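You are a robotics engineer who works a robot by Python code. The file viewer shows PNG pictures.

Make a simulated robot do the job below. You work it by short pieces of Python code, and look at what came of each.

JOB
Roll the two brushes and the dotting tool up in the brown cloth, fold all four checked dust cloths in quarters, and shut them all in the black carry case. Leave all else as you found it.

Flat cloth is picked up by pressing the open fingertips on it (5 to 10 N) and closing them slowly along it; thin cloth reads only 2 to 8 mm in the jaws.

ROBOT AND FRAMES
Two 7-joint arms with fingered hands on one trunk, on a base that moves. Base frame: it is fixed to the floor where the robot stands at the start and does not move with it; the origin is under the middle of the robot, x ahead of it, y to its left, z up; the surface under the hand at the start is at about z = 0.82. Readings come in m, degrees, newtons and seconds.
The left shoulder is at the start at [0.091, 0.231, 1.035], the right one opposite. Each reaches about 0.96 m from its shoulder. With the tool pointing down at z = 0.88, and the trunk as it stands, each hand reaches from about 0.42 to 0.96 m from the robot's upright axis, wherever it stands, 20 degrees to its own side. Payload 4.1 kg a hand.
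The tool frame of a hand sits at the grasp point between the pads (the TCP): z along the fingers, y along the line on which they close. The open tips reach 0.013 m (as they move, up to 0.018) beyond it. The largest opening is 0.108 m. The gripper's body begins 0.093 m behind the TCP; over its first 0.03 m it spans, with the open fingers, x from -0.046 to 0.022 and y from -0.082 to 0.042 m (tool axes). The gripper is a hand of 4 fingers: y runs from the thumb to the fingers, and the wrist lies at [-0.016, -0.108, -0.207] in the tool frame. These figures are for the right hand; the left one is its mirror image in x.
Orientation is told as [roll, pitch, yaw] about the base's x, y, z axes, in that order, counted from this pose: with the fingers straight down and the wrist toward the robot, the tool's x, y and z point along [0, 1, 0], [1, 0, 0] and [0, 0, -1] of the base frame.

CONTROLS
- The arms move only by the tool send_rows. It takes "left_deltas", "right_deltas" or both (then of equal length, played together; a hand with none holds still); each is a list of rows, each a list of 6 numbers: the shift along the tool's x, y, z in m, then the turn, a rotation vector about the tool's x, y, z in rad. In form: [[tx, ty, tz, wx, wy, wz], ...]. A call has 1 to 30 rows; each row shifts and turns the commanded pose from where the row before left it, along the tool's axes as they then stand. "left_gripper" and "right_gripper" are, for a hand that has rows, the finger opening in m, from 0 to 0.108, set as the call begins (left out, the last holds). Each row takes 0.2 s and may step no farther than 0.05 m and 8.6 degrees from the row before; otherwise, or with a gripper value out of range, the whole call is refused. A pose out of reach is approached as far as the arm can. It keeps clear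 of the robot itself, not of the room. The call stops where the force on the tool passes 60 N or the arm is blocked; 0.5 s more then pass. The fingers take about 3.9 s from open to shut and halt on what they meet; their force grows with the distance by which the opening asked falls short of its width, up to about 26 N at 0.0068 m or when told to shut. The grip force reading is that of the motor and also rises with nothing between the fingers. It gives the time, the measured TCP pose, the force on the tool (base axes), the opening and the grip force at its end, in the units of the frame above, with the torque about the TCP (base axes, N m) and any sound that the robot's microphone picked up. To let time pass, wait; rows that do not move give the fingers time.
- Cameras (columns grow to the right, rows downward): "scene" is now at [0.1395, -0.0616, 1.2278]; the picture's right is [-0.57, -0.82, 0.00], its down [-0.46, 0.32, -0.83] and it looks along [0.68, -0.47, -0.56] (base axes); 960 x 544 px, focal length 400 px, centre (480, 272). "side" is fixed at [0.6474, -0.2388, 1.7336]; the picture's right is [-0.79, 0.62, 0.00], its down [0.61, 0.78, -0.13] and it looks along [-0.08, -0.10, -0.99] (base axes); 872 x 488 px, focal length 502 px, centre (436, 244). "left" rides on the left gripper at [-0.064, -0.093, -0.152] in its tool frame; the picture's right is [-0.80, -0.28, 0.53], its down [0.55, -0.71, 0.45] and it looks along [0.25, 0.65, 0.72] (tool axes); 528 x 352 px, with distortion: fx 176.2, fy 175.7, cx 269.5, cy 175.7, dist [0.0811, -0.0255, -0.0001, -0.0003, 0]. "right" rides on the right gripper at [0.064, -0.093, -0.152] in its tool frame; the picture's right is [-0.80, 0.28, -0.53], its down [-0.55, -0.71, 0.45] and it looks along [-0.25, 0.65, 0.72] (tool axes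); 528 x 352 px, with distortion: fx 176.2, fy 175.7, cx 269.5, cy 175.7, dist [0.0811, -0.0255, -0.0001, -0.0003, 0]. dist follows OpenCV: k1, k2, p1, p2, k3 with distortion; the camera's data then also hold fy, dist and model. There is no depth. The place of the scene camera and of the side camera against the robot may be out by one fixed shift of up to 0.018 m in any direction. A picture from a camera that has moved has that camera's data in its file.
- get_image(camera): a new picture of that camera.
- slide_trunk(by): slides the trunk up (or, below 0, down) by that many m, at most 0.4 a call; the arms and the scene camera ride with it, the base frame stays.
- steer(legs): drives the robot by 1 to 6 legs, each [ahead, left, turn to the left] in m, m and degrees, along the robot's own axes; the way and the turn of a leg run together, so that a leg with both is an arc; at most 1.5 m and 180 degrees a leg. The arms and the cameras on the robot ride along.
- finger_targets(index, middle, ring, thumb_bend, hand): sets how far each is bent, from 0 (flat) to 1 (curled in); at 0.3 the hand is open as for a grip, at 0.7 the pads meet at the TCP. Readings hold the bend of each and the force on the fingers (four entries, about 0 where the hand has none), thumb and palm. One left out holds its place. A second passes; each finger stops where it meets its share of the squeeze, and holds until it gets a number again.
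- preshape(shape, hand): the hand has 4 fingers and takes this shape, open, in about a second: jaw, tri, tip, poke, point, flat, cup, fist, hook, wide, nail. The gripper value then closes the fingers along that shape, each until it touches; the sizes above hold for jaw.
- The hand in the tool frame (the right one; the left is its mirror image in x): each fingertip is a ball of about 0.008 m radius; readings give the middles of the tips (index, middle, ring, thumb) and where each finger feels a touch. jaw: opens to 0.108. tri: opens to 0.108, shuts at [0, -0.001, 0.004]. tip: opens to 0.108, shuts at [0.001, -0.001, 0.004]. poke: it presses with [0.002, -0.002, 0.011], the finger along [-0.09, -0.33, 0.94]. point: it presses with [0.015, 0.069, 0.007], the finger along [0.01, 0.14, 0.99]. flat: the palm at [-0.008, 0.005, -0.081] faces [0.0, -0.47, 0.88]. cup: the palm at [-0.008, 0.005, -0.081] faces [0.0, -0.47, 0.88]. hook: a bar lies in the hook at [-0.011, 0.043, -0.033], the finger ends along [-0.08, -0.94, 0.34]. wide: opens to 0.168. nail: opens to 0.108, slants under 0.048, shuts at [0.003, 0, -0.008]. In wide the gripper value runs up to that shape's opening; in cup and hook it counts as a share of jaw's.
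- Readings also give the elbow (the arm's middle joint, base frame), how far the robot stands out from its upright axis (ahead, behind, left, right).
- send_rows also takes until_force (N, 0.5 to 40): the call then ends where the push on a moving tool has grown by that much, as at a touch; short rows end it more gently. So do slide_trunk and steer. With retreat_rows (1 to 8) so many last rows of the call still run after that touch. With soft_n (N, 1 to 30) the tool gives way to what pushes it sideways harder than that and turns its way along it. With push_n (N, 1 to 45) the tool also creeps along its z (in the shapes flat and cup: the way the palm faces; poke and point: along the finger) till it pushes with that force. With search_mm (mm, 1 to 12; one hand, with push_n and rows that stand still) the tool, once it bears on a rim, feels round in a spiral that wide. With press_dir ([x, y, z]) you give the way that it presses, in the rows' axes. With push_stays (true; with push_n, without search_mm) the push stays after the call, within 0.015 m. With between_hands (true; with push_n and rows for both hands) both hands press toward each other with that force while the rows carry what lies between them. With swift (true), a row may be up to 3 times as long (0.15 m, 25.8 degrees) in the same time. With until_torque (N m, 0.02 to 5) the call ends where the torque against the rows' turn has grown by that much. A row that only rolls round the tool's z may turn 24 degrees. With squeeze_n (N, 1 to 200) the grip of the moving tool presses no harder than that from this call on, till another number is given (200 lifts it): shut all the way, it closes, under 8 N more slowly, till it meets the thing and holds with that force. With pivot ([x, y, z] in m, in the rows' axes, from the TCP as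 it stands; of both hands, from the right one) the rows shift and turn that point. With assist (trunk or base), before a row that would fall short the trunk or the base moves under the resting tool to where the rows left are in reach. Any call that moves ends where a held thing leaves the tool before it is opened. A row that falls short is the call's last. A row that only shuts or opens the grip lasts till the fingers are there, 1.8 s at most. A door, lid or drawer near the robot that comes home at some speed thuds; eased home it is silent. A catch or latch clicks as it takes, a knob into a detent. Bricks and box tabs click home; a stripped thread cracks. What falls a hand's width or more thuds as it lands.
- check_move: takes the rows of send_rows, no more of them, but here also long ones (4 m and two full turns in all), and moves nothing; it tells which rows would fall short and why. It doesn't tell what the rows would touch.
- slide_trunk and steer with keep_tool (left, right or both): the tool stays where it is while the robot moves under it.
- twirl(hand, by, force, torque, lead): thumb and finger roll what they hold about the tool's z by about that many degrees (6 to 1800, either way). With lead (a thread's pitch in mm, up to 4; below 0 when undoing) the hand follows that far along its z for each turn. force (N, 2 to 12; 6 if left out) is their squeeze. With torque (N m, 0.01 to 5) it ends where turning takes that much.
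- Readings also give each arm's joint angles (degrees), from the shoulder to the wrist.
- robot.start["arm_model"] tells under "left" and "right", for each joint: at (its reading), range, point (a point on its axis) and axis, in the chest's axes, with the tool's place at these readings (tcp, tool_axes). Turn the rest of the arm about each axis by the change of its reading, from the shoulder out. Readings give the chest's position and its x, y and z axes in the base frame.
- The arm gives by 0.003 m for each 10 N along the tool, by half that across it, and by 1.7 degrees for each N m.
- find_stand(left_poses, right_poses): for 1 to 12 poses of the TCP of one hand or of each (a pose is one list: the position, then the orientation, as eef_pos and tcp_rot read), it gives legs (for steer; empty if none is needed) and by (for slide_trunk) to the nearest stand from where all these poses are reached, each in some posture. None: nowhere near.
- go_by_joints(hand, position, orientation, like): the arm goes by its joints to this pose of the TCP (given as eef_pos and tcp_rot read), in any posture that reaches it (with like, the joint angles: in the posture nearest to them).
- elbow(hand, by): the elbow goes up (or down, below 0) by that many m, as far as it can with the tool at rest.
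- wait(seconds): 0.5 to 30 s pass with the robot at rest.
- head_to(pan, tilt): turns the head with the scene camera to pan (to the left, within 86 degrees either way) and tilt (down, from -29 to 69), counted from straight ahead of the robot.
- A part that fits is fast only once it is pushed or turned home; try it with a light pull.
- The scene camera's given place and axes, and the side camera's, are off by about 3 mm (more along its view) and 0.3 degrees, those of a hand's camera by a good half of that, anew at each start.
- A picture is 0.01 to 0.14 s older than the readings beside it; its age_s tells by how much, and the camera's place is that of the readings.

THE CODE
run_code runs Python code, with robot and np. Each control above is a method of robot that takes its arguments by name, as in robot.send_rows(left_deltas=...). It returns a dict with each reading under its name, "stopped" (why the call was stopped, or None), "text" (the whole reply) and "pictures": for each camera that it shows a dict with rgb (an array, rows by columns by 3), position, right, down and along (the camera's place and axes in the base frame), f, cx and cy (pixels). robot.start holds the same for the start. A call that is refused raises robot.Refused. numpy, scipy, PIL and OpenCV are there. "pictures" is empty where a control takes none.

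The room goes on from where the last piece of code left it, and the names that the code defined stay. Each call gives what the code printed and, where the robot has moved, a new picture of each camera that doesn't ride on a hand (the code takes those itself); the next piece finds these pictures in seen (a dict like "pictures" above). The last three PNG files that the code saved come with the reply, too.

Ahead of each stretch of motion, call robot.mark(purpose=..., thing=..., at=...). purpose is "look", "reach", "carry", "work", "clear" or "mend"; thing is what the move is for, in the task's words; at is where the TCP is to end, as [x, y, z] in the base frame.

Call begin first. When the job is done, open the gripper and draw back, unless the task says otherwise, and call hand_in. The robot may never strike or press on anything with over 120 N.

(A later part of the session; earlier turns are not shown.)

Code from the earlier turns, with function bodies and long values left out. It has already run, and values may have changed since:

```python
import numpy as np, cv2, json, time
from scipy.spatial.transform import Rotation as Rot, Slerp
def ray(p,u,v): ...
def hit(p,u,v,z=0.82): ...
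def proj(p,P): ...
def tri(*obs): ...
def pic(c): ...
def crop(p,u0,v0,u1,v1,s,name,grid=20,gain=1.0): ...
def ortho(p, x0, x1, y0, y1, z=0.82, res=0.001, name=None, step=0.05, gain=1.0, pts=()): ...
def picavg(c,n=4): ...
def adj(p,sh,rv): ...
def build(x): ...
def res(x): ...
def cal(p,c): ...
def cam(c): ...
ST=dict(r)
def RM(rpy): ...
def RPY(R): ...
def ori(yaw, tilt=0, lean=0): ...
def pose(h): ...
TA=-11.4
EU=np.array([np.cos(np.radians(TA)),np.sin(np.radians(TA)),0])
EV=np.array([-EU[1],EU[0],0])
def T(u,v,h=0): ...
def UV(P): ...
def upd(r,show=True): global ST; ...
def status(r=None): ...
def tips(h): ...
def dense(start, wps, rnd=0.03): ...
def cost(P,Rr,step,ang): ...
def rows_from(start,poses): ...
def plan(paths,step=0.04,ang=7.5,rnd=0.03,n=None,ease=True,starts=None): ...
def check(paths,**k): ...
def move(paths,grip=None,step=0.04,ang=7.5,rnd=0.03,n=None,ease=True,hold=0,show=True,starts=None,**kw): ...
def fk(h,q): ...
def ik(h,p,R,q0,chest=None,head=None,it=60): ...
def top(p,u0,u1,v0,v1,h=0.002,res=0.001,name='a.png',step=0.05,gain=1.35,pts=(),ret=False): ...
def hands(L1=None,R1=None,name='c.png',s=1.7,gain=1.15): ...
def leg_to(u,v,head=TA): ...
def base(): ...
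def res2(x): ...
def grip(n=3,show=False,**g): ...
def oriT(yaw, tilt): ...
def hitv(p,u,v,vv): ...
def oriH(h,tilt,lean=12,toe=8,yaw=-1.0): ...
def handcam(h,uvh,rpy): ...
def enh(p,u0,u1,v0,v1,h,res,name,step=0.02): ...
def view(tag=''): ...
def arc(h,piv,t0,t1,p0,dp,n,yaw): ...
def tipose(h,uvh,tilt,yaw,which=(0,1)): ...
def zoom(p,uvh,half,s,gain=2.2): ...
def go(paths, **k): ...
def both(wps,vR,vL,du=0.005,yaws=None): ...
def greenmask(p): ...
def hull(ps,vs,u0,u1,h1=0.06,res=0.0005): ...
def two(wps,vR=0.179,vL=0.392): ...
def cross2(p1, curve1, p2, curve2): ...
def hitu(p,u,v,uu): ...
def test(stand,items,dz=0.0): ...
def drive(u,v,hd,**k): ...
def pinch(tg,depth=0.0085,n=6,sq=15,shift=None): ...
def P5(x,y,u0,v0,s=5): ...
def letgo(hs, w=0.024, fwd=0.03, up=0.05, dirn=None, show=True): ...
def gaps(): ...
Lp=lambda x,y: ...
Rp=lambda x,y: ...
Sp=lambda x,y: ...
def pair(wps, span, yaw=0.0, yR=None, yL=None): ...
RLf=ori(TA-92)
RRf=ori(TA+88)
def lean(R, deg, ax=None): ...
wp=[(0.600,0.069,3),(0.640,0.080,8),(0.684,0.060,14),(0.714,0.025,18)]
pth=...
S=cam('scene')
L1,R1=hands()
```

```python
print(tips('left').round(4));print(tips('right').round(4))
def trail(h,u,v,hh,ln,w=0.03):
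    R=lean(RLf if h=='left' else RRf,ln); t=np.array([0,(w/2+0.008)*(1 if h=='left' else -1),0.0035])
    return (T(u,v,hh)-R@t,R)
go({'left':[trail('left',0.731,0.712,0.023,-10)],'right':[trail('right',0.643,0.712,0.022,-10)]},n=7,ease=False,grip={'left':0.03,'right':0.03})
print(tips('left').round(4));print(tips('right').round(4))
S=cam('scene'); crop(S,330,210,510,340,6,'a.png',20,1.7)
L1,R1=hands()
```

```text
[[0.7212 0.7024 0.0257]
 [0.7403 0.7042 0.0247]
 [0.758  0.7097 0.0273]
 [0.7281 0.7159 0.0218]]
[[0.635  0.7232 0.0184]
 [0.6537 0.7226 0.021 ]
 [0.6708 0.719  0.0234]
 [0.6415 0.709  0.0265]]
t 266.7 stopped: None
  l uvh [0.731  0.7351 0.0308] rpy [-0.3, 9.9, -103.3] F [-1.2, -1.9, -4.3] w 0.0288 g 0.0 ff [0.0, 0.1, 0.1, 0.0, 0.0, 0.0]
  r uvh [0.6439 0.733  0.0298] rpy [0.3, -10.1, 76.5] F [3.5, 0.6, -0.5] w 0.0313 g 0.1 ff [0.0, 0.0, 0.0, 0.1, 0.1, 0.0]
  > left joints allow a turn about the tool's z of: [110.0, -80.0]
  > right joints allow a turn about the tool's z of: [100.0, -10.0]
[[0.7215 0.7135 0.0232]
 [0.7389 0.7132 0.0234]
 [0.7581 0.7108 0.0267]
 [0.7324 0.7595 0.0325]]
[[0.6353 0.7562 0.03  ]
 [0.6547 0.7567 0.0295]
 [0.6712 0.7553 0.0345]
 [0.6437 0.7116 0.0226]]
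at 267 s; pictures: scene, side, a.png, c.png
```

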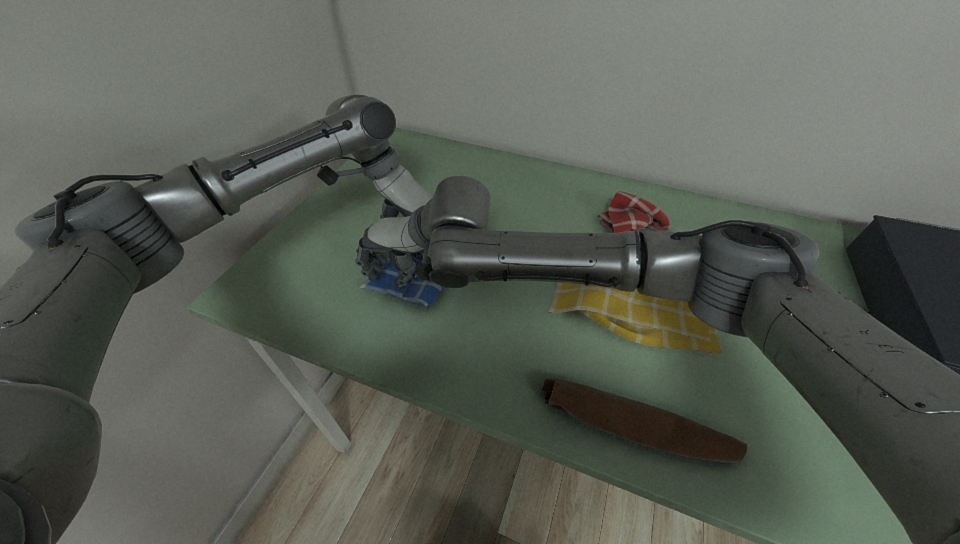

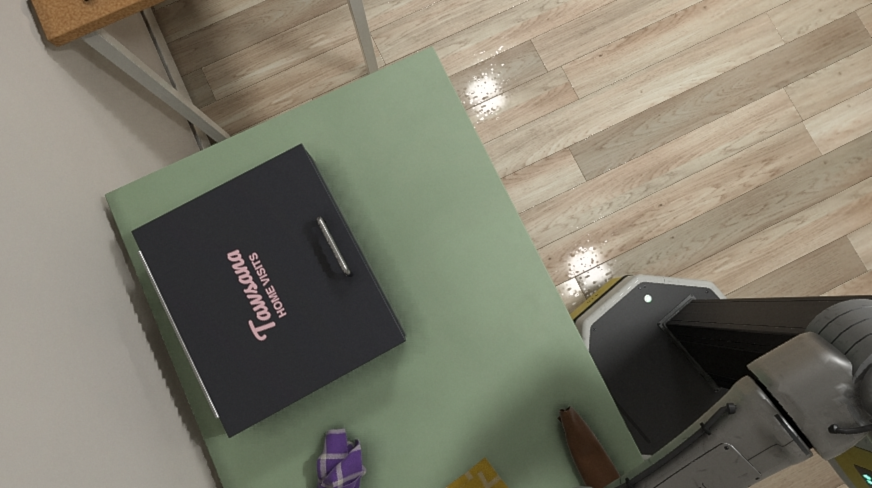

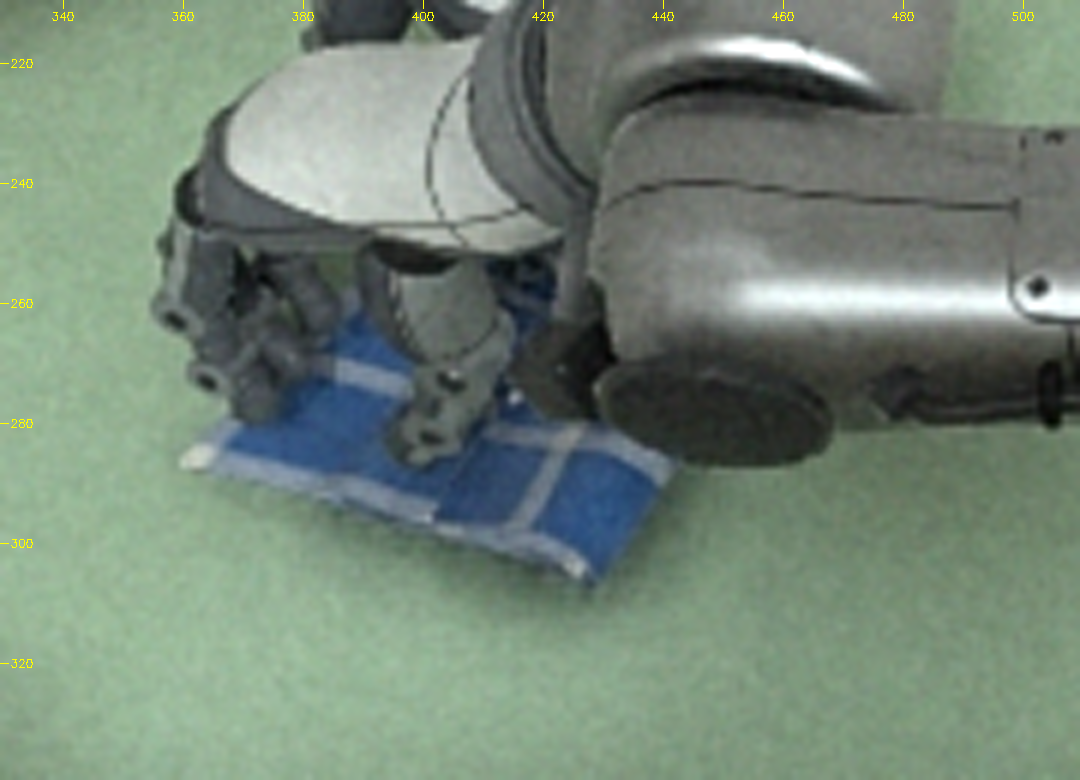

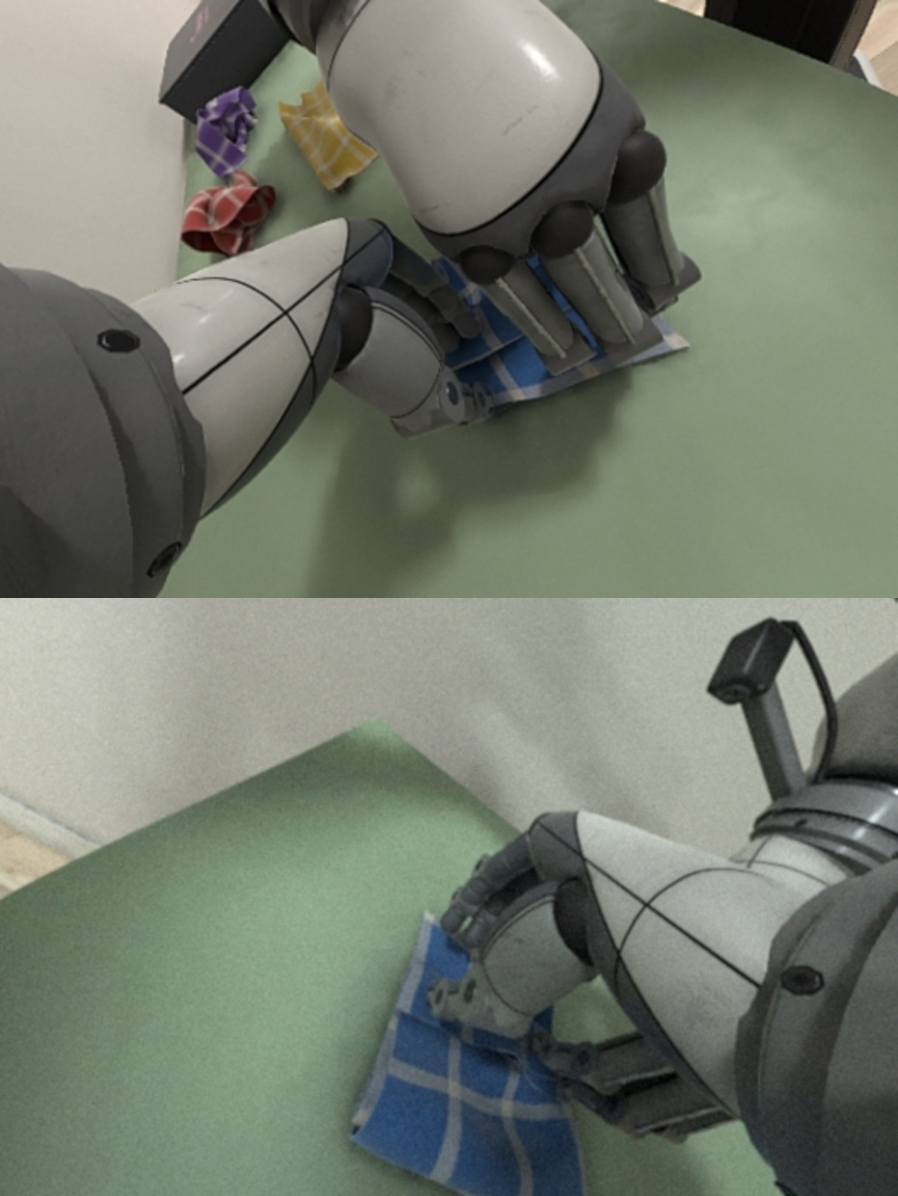

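```python
robot.mark(purpose='clear',thing='blue checked dust cloth',at=T(0.70,0.55,0.09).tolist())
pth={'left':[(T(0.731,0.735,0.07),lean(RLf,-6)),(T(0.745,0.66,0.09),ori(TA-75)),(T(0.745,0.575,0.085),ori(TA-60))],
     'right':[(T(0.643,0.725,0.07),lean(RRf,-6)),(T(0.655,0.56,0.11),ori(TA+65)),(T(0.71,0.30,0.12),ori(TA+35,5))]}
c=check(pth)
if 'every row' in c['text']:
    go(pth,step=0.04)
    S=cam('scene'); crop(S,330,210,510,340,6,'a.png',20,1.5)
    L1,R1=hands()
```

```text
13 rows: every row is in reach
left fingertips at the last pose, as now bent (base frame): [[0.843, 0.392, 0.902], [0.86, 0.398, 0.902], [0.878, 0.403, 0.906], [0.837, 0.44, 0.903]]
right fingertips at the last pose, as now bent (base frame): [[0.773, 0.172, 0.935], [0.78, 0.154, 0.935], [0.788, 0.139, 0.939], [0.735, 0.144, 0.94]]
t 270.5 stopped: None
  l uvh [0.7448 0.5763 0.086 ] rpy [-0.1, 0.2, -71.5] F [-1.3, -0.1, -3.0] w 0.0288 g 0.0 ff [0.0, 0.0, 0.0, 0.0, 0.1, 0.0]
  r uvh [0.7099 0.3    0.1205] rpy [0.0, 4.9, 23.6] F [-0.6, -0.6, -0.5] w 0.0313 g 0.1 ff [0.1, 0.0, 0.1, 0.0, 0.0, 0.1]
  > left joints allow a turn about the tool's z of: [170.0, -160.0]
  > right joints allow a turn about the tool's z of: [100.0, -230.0]
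at 271 s; pictures: scene, side, a.png, c.png
```

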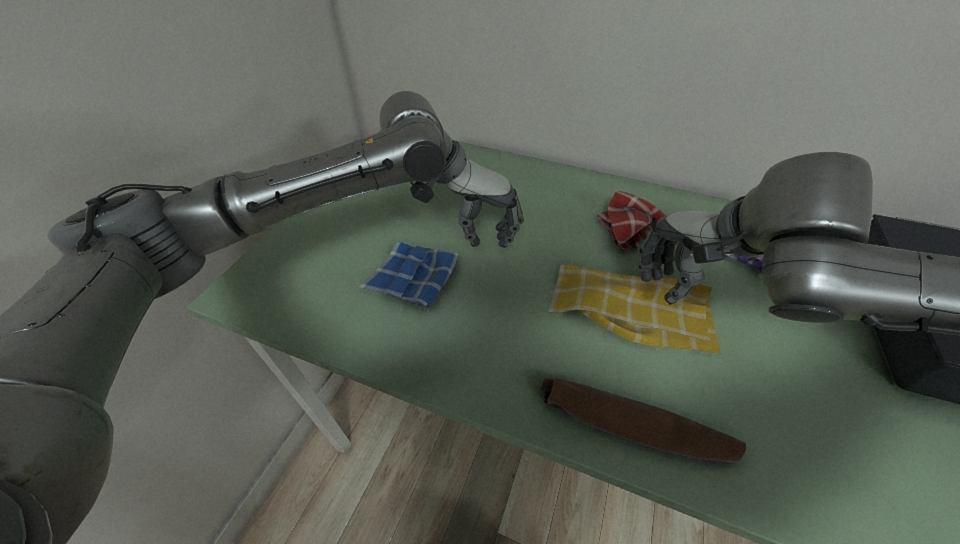

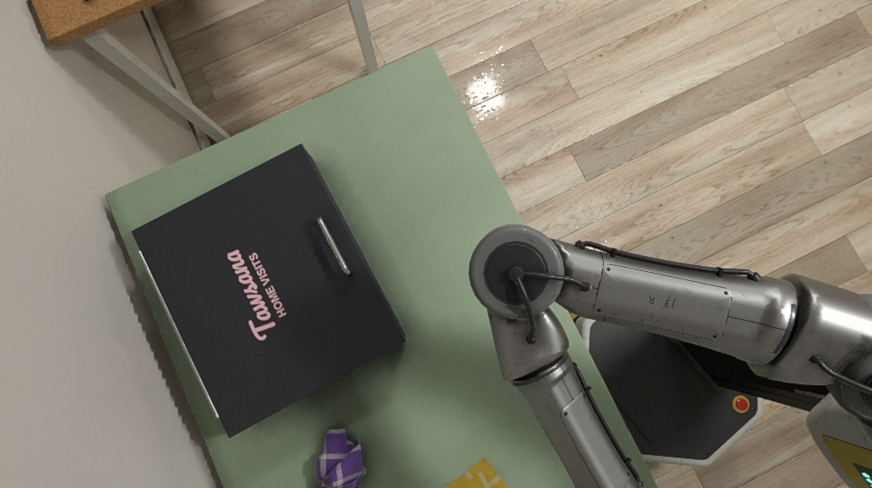

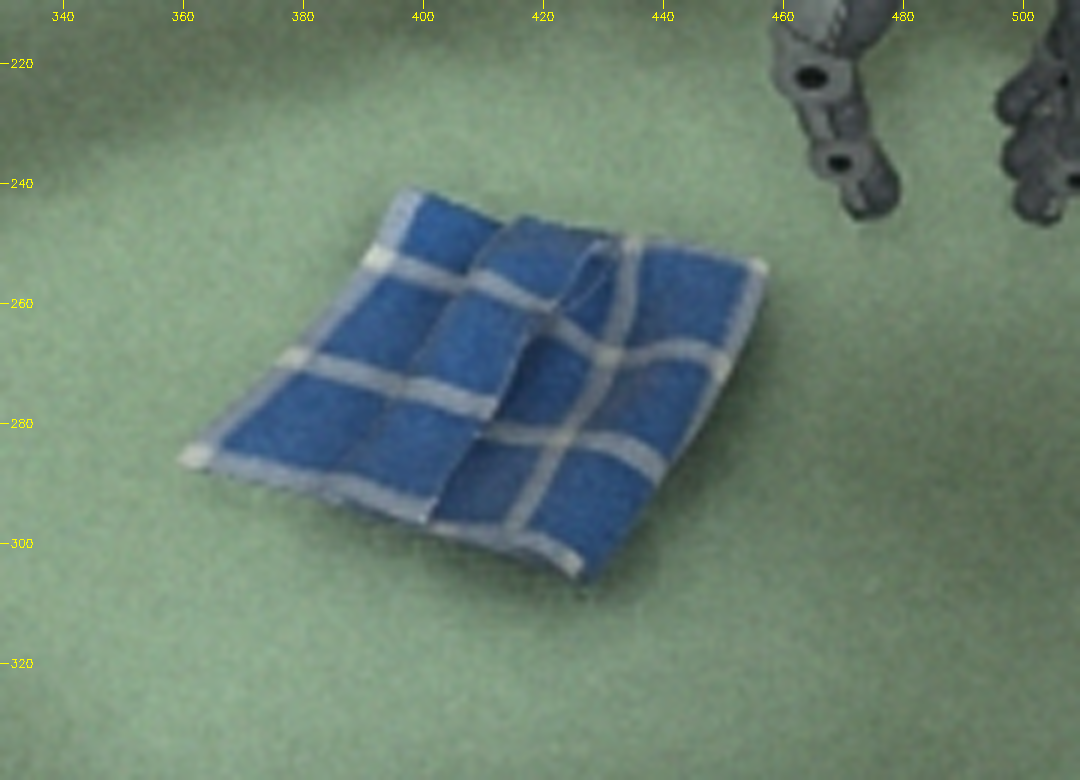

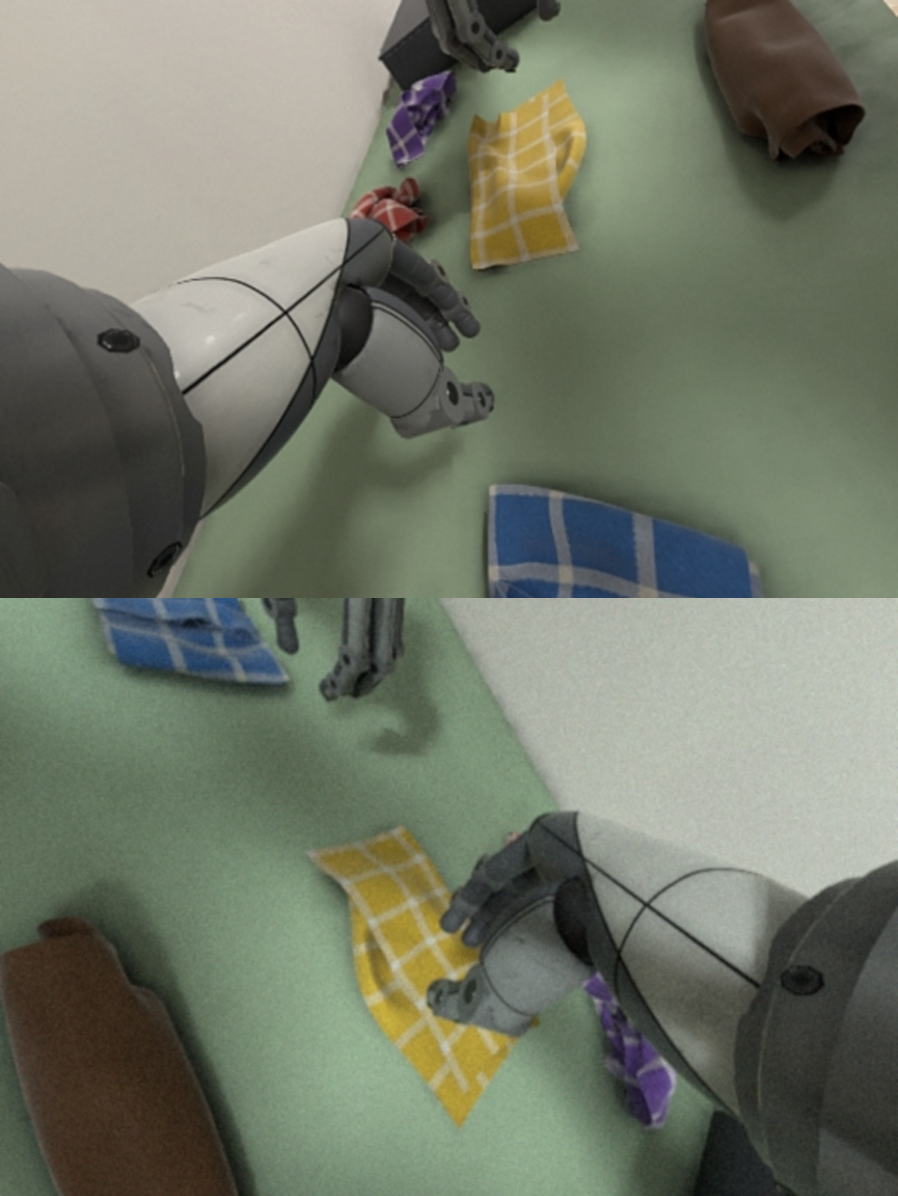

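```python
print(base())
test((0.07,0.30,0),[('left',(0.724,0.435,0.01),ori(TA)),('left',(0.72,0.40,0.40),Rot.from_rotvec(np.radians(-45)*EU).as_matrix()@ori(TA,-15)),
 ('right',(0.72,0.33,0.15),Rot.from_rotvec(np.radians(60)*EU).as_matrix()@ori(TA,0)),
 ('left',(0.63,0.43,0.29),ori(TA,0)),('right',(0.63,0.19,0.29),ori(TA,0)),('right',(0.63,0.19,0.29),ori(TA,-15)),('right',(0.63,0.19,0.02),ori(TA,-15)),
 ('right',(0.96,0.0,0.02),ori(TA,0)),('left',(0.96,0.17,0.02),ori(TA,0)),('left',(0.96,0.35,0.02),ori(TA,0))])
```

```text
[ 0.1409  0.3605 13.    ]
   l (0.724, 0.435, 0.01) [51, 45, -69, 111, 27, -77, 79] err 0.000 margin 33 elbow [0.44 0.75 0.22]
   l (0.72, 0.4, 0.4) [62, 58, -36, 128, 49, -69, 102] err 0.000 margin 15 elbow [0.44 0.8  0.33]
   r (0.72, 0.33, 0.15) [35, 30, -40, 114, 34, -49, 87] err 0.000 margin 30 elbow [ 0.39 -0.09  0.11]
   l (0.63, 0.43, 0.29) [100, 67, -84, 137, 68, -79, 97] err 0.000 margin 6 elbow [0.43 0.78 0.52]
   r (0.63, 0.19, 0.29) [102, 64, -85, 137, 68, -79, 99] err 0.000 margin 7 elbow [ 0.44 -0.16  0.53]
   r (0.63, 0.19, 0.29) [97, 64, -87, 144, 46, -86, 108] err 0.006 margin 0 elbow [ 0.45 -0.17  0.5 ]
   r (0.63, 0.19, 0.02) [28, 36, -59, 126, -7, -89, 73] err 0.000 margin 17 elbow [ 0.35 -0.12  0.09]
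   r (0.96, 0.0, 0.02) [66, 33, -61, 44, 57, -47, 30] err 0.000 margin 42 elbow [ 0.51 -0.05  0.27]
   l (0.96, 0.17, 0.02) [86, -3, -114, 30, 87, -43, 67] err 0.080 margin 20 elbow [0.49 0.36 0.28]
   l (0.96, 0.35, 0.02) [76, 8, -75, 29, 56, -48, 47] err 0.000 margin 26 elbow [0.53 0.48 0.28]
at 271 s; pictures: none, as the robot has not moved
```

```python
robot.mark(purpose='mend',thing='yellow checked dust cloth',at=T(0.724,0.436,0.0085).tolist())
drive(0.07,0.30,0)
go({'left':[(T(0.722,0.435,0.045),ori(TA))]},grip={'left':0.028},step=0.03)
S=cam('scene'); L1,R1=hands()
top(L1,0.62,0.88,0.26,0.52,0.003,0.0003,'a.png',0.02)
top(S,0.62,0.88,0.14,0.52,0.003,0.0004,'b.png',0.02)
print(tips('left').round(4))
```

```text
t 271.8 stopped: None
  l uvh [0.7096 0.3767 0.0839] rpy [-0.2, 0.0, -84.5] F [-1.7, -0.4, -2.9] w 0.0288 g 0.1 ff [0.0, 0.0, 0.0, 0.0, 0.1, 0.0]
  r uvh [0.6134 0.1153 0.1193] rpy [0.0, 5.1, 10.7] F [-0.8, 1.9, -1.8] w 0.0313 g 0.0 ff [0.0, 0.0, 0.1, 0.1, 0.0, 0.0]
base [0.0686 0.3003 0.3   ] elbows [0.461 0.74  0.256] [ 0.384 -0.245  0.345]
t 274.4 stopped: None
  l uvh [0.72   0.4337 0.0468] rpy [-0.1, -0.4, -11.2] F [-1.9, -1.3, 0.5] w 0.0273 g 0.1 ff [0.0, 0.1, 0.0, 0.0, 0.1, 0.0]
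  r uvh [0.6113 0.1136 0.1201] rpy [0.0, 4.9, 10.7] F [0.1, 0.6, -1.7] w 0.0313 g 0.1 ff [0.1, 0.0, 0.0, 0.0, 0.1, 0.0]
  > left joints allow a turn about the tool's z of: [230.0, -40.0]
[[0.7416 0.4253 0.0434]
 [0.7416 0.4427 0.0428]
 [0.7433 0.4614 0.0473]
 [0.6977 0.4344 0.0433]]
at 274 s; pictures: scene, side, c.png, a.png, b.png
```

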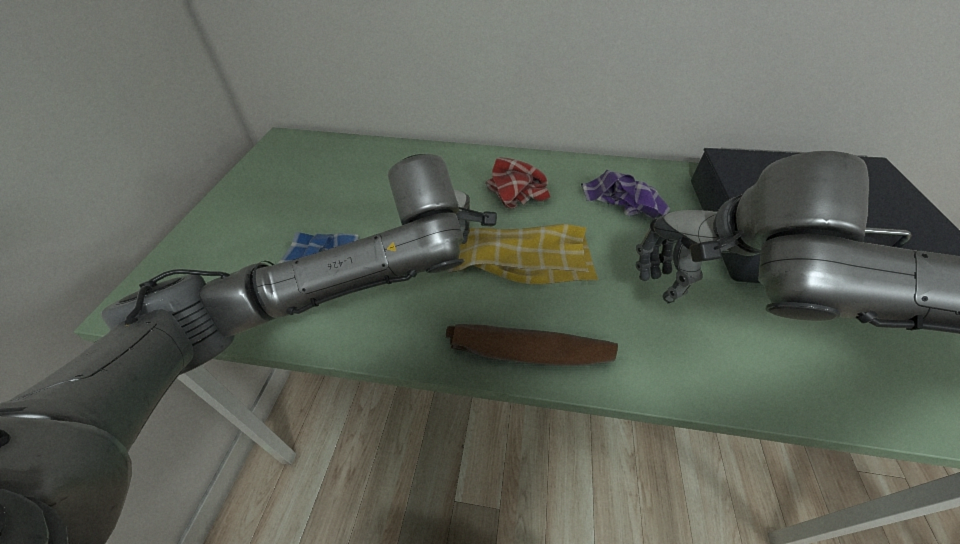

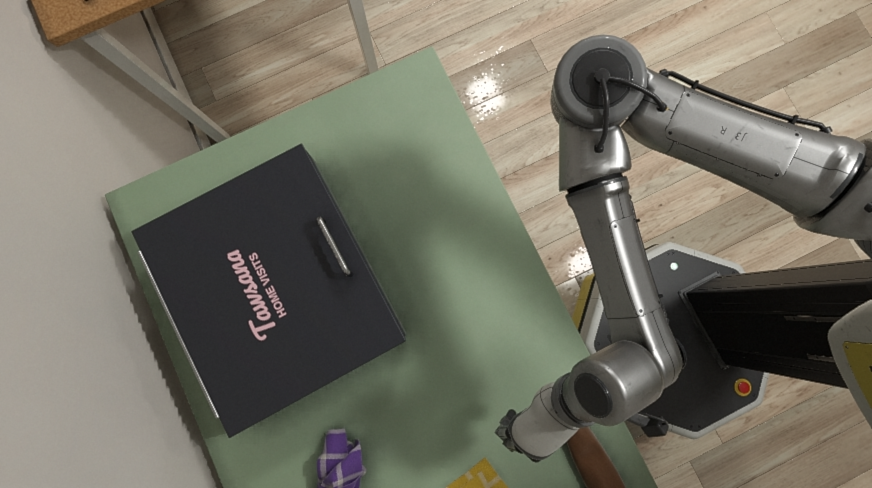

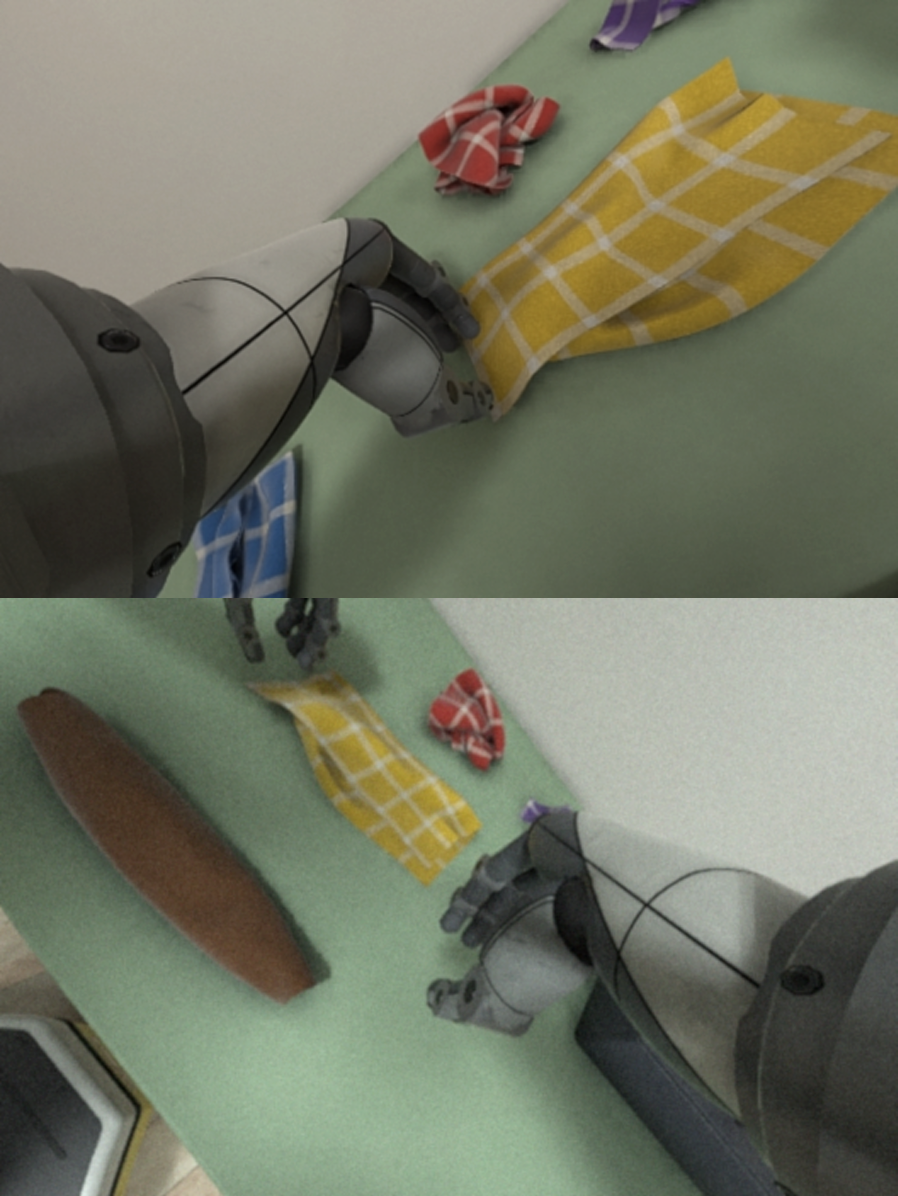

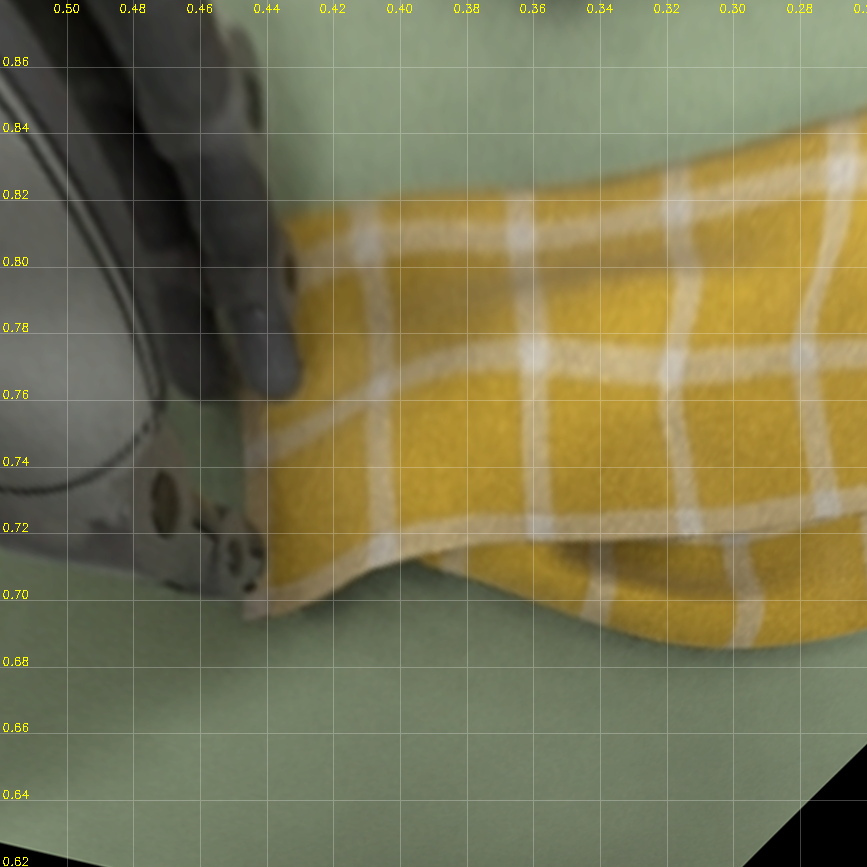

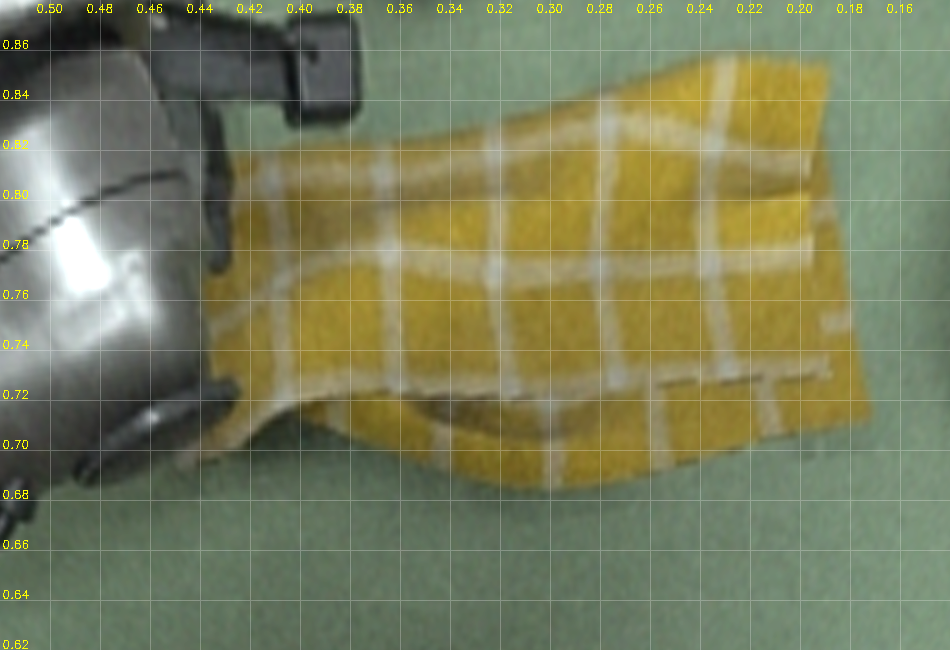

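```python
R0_=ori(TA+2)
tg={'left':(0.750,0.412,R0_),'right':(0.763,0.212,R0_)}
pth={'left':[(T(0.750,0.412,0.05),R0_)],'right':[(T(0.73,0.19,0.09),ori(TA+8)),(T(0.763,0.212,0.05),R0_)]}
robot.mark(purpose='mend',thing='yellow checked dust cloth',at=T(0.756,0.312,0.0075).tolist())
go(pth,grip={'left':0.038,'right':0.038},step=0.03,show=False)
r=pinch(tg,n=7,depth=0.0075)
L0,R0=hands(name='a.png')
go({h:[(T(u+0.005,v,0.06),R)] for h,(u,v,R) in tg.items()},step=0.015)
gaps()
L1,R1=hands()
```

```text
t 279.1 stopped: None
  l uvh [0.7474 0.4108 0.0136] rpy [0.2, -0.3, -9.3] F [-2.0, 0.0, 6.8] w 0.036 g 0.0 ff [0.0, 0.0, 0.0, 0.0, 0.1, 0.1]
  r uvh [0.7627 0.2115 0.0134] rpy [0.0, -0.3, -9.4] F [-1.1, 2.0, 9.9] w 0.0391 g 0.3 ff [0.0, 0.0, 0.0, 0.0, 0.0, 0.0]
  > left joints allow a turn about the tool's z of: [220.0, -40.0]
  > right joints allow a turn about the tool's z of: [40.0, -140.0]
t 283.2 stopped: None
  l uvh [0.7479 0.4107 0.0146] rpy [0.0, -0.5, -9.2] F [-3.0, -0.6, 8.6] w 0.0 g 14.8 ff [0.0, 0.0, 0.0, 0.0, 0.0, 0.0]
  r uvh [0.7623 0.2118 0.0134] rpy [0.0, -0.1, -9.4] F [-1.0, 0.5, 9.4] w 0.0 g 14.8 ff [0.0, 0.0, 0.0, 0.0, 0.0, 0.1]
  > left joints allow a turn about the tool's z of: [220.0, -40.0]
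  > right joints allow a turn about the tool's z of: [40.0, -140.0]
  gap left 0.0174
  gap right 0.0161
t 285.5 stopped: None
  l uvh [0.7526 0.4097 0.0609] rpy [0.2, -0.2, -9.2] F [-2.4, -0.5, -1.5] w 0.0 g 14.6 ff [0.1, 0.0, 0.0, 0.0, 0.0, 0.0]
  r uvh [0.7678 0.2117 0.0601] rpy [0.0, 0.0, -9.4] F [-1.4, 0.9, -2.6] w 0.0 g 15.4 ff [0.0, 0.0, 0.1, 0.0, 0.1, 0.0]
  > left joints allow a turn about the tool's z of: [220.0, -50.0]
  > right joints allow a turn about the tool's z of: [40.0, -150.0]
gaps {'left': (0.0167, 14.6), 'right': (0.0149, 15.4)}
at 286 s; pictures: scene, side, a.png, c.png
```

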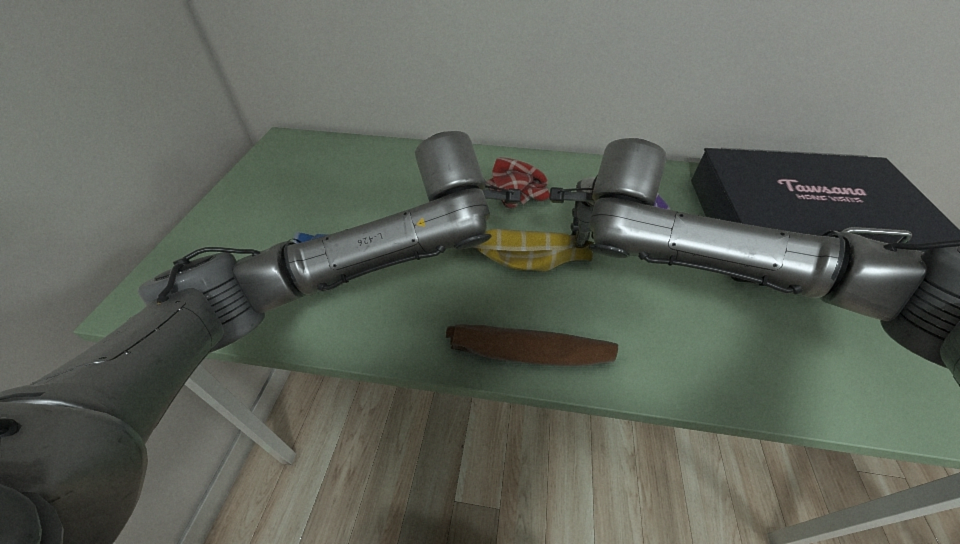

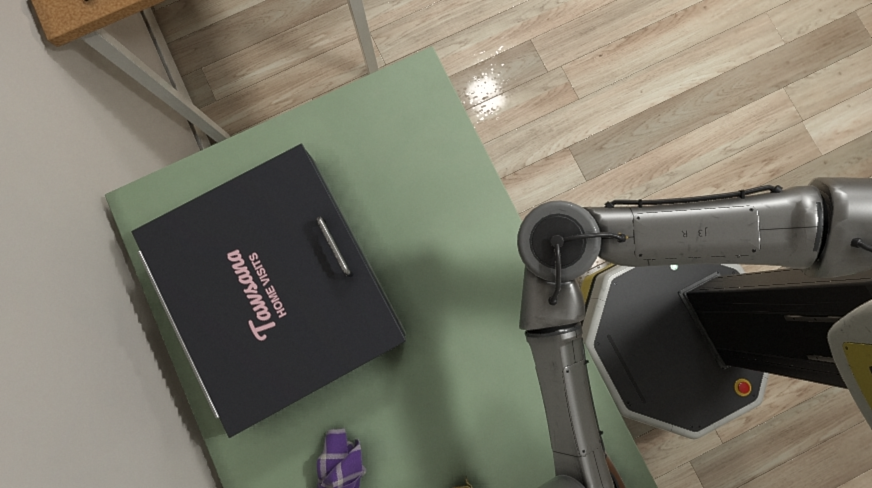

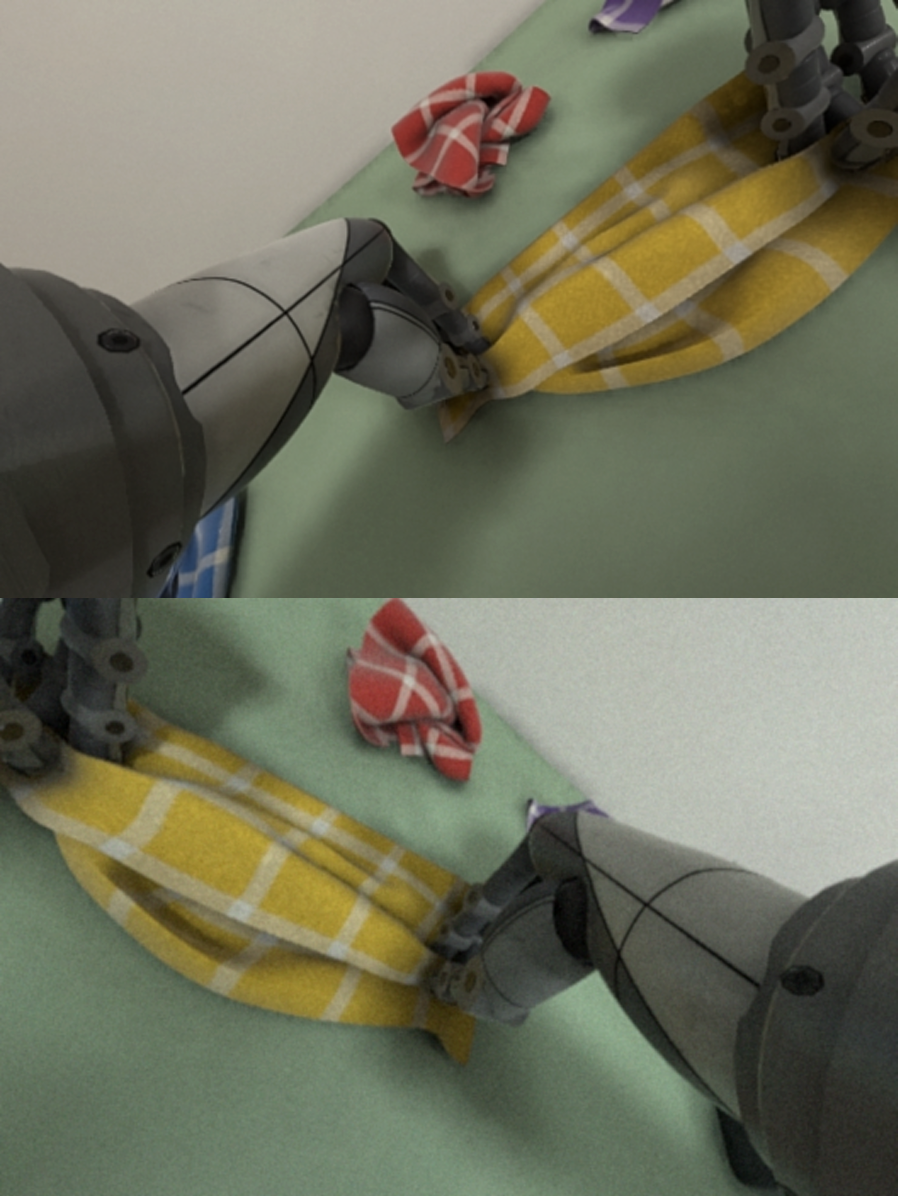

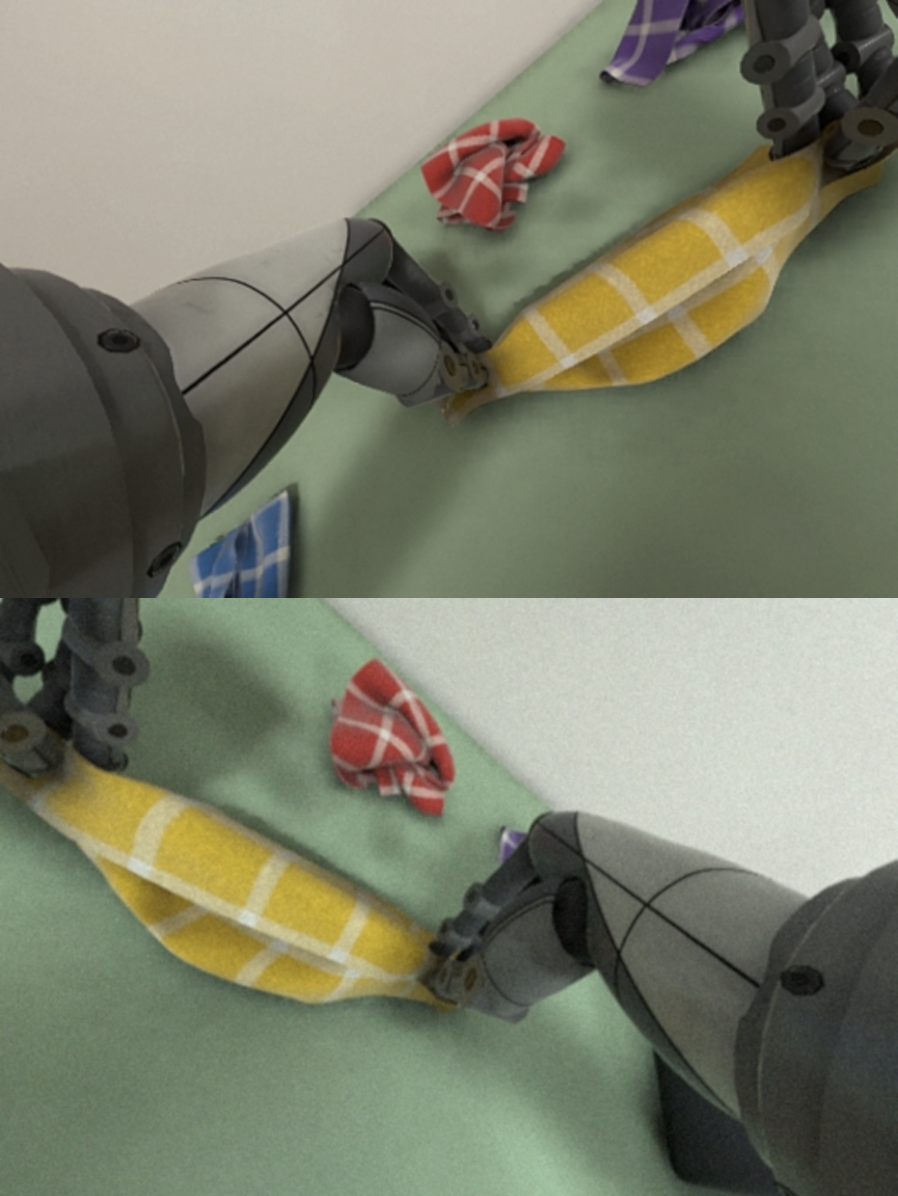

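```python
go(pair([(0.785,0.311,0.15,0)],0.202,yaw=2),step=0.02)
gaps()
L1,R1=hands()
S=cam('scene'); crop(S,430,170,640,310,5,'a.png',20,1.5)
```

```text
t 291.3 stopped: None
  l uvh [0.7781 0.4101 0.1517] rpy [0.2, -0.3, -9.2] F [-0.8, -1.4, -2.0] w 0.0 g 14.9 ff [0.0, 0.0, 0.0, 0.0, 0.0, 0.0]
  r uvh [0.7879 0.2097 0.1499] rpy [0.0, 0.0, -9.4] F [0.4, 2.0, -2.2] w 0.0 g 14.8 ff [0.0, 0.1, 0.1, 0.0, 0.0, 0.0]
  > left joints allow a turn about the tool's z of: [150.0, -50.0]
  > right joints allow a turn about the tool's z of: [40.0, -140.0]
gaps {'left': (0.0167, 14.9), 'right': (0.0149, 14.8)}
at 293 s; pictures: scene, side, c.png, a.png
```

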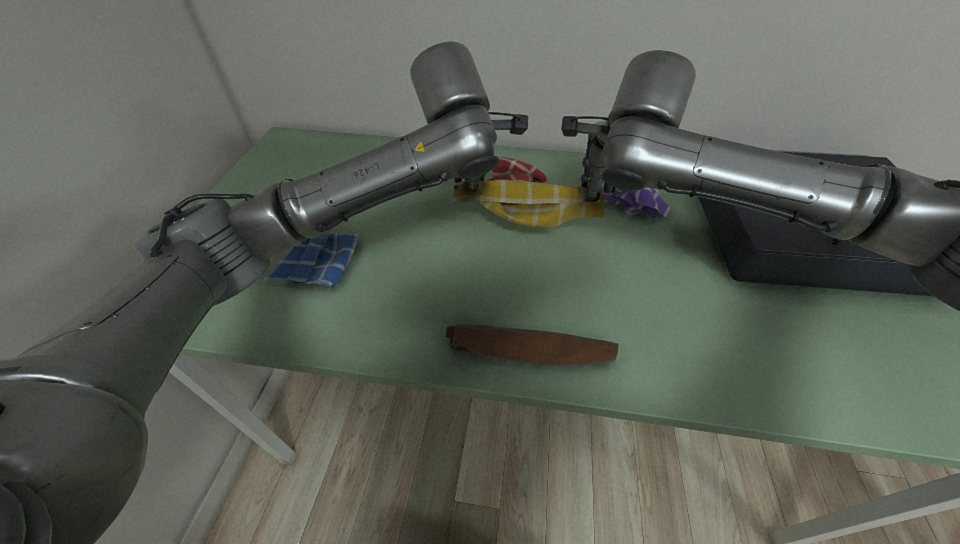

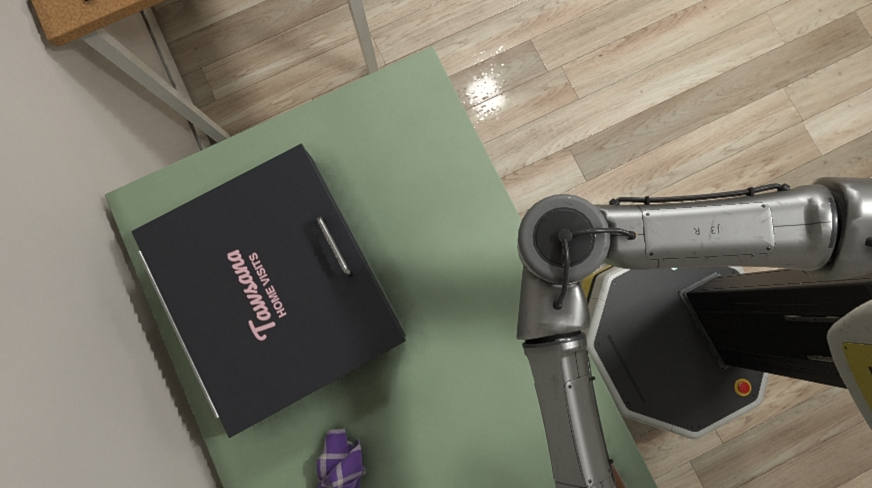

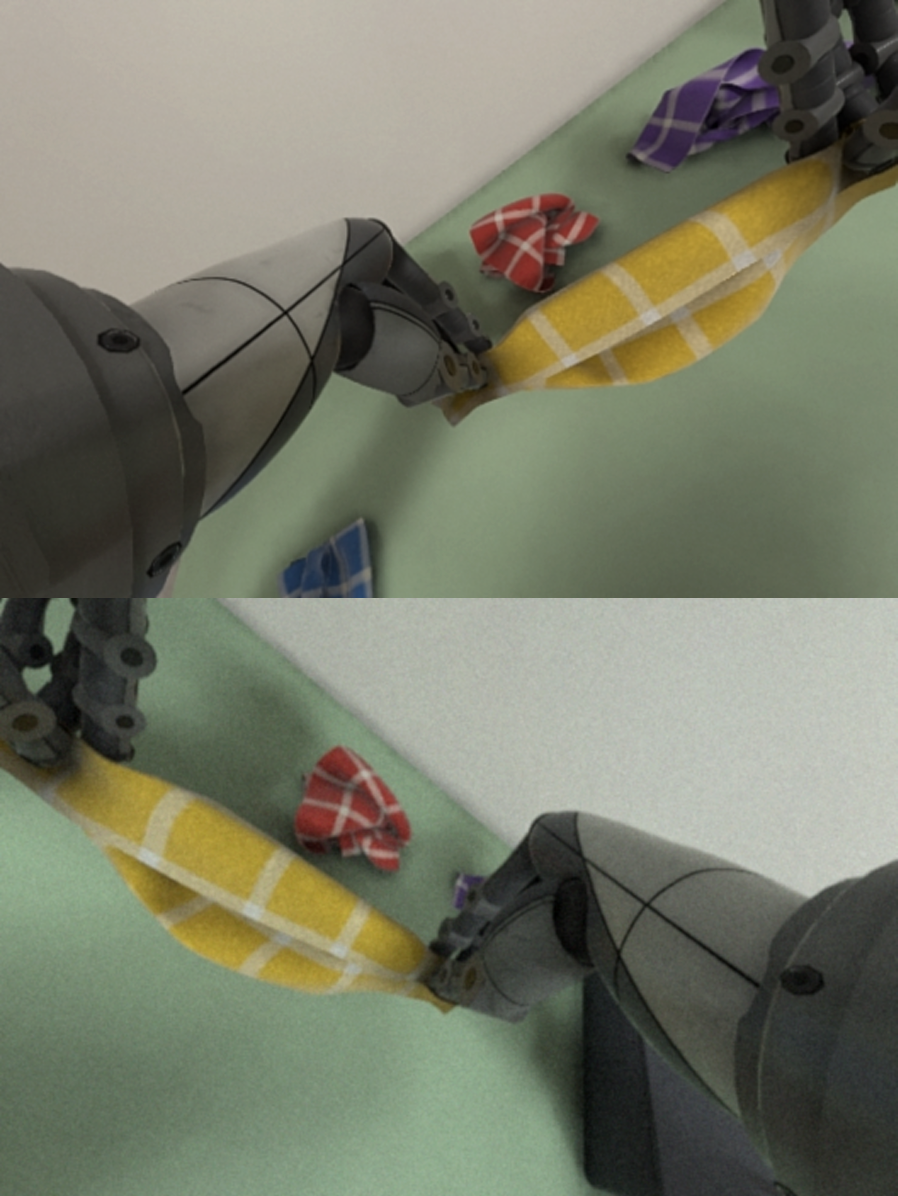

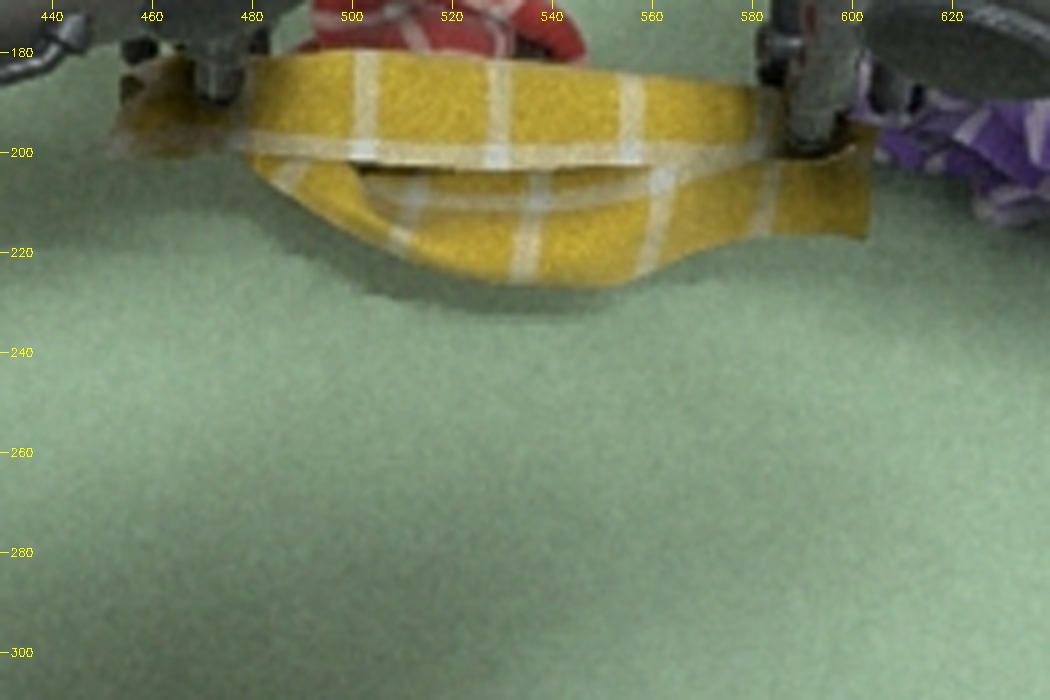

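```python
wps=[(0.795,0.311,0.10,8),(0.765,0.311,0.068,18),(0.715,0.311,0.052,25),(0.70,0.311,0.04,25),(0.70,0.311,0.024,14)]
go(pair(wps,0.202,yaw=1),step=0.016,ang=4)
gaps()
L1,R1=hands()
S=cam('scene'); crop(S,420,200,640,340,5,'a.png',20,1.5)
top(L1,0.58,0.88,0.12,0.50,0.003,0.0004,'b.png',0.02)
```

```text
t 299.9 stopped: None
  l uvh [0.6956 0.4106 0.0252] rpy [0.0, 13.8, -10.3] F [-1.6, -1.3, -0.3] w 0.0 g 14.5 ff [0.1, 0.1, 0.1, 0.0, 0.1, 0.1]
  r uvh [0.7009 0.2097 0.0244] rpy [-0.1, 14.1, -10.5] F [0.8, 2.3, -1.8] w 0.0 g 14.9 ff [0.1, 0.0, 0.0, 0.0, 0.0, 0.0]
  > left joints allow a turn about the tool's z of: [170.0, -50.0]
  > right joints allow a turn about the tool's z of: [40.0, -160.0]
gaps {'left': (0.0163, 14.5), 'right': (0.0141, 14.9)}
at 300 s; pictures: scene, side, c.png, a.png, b.png
```

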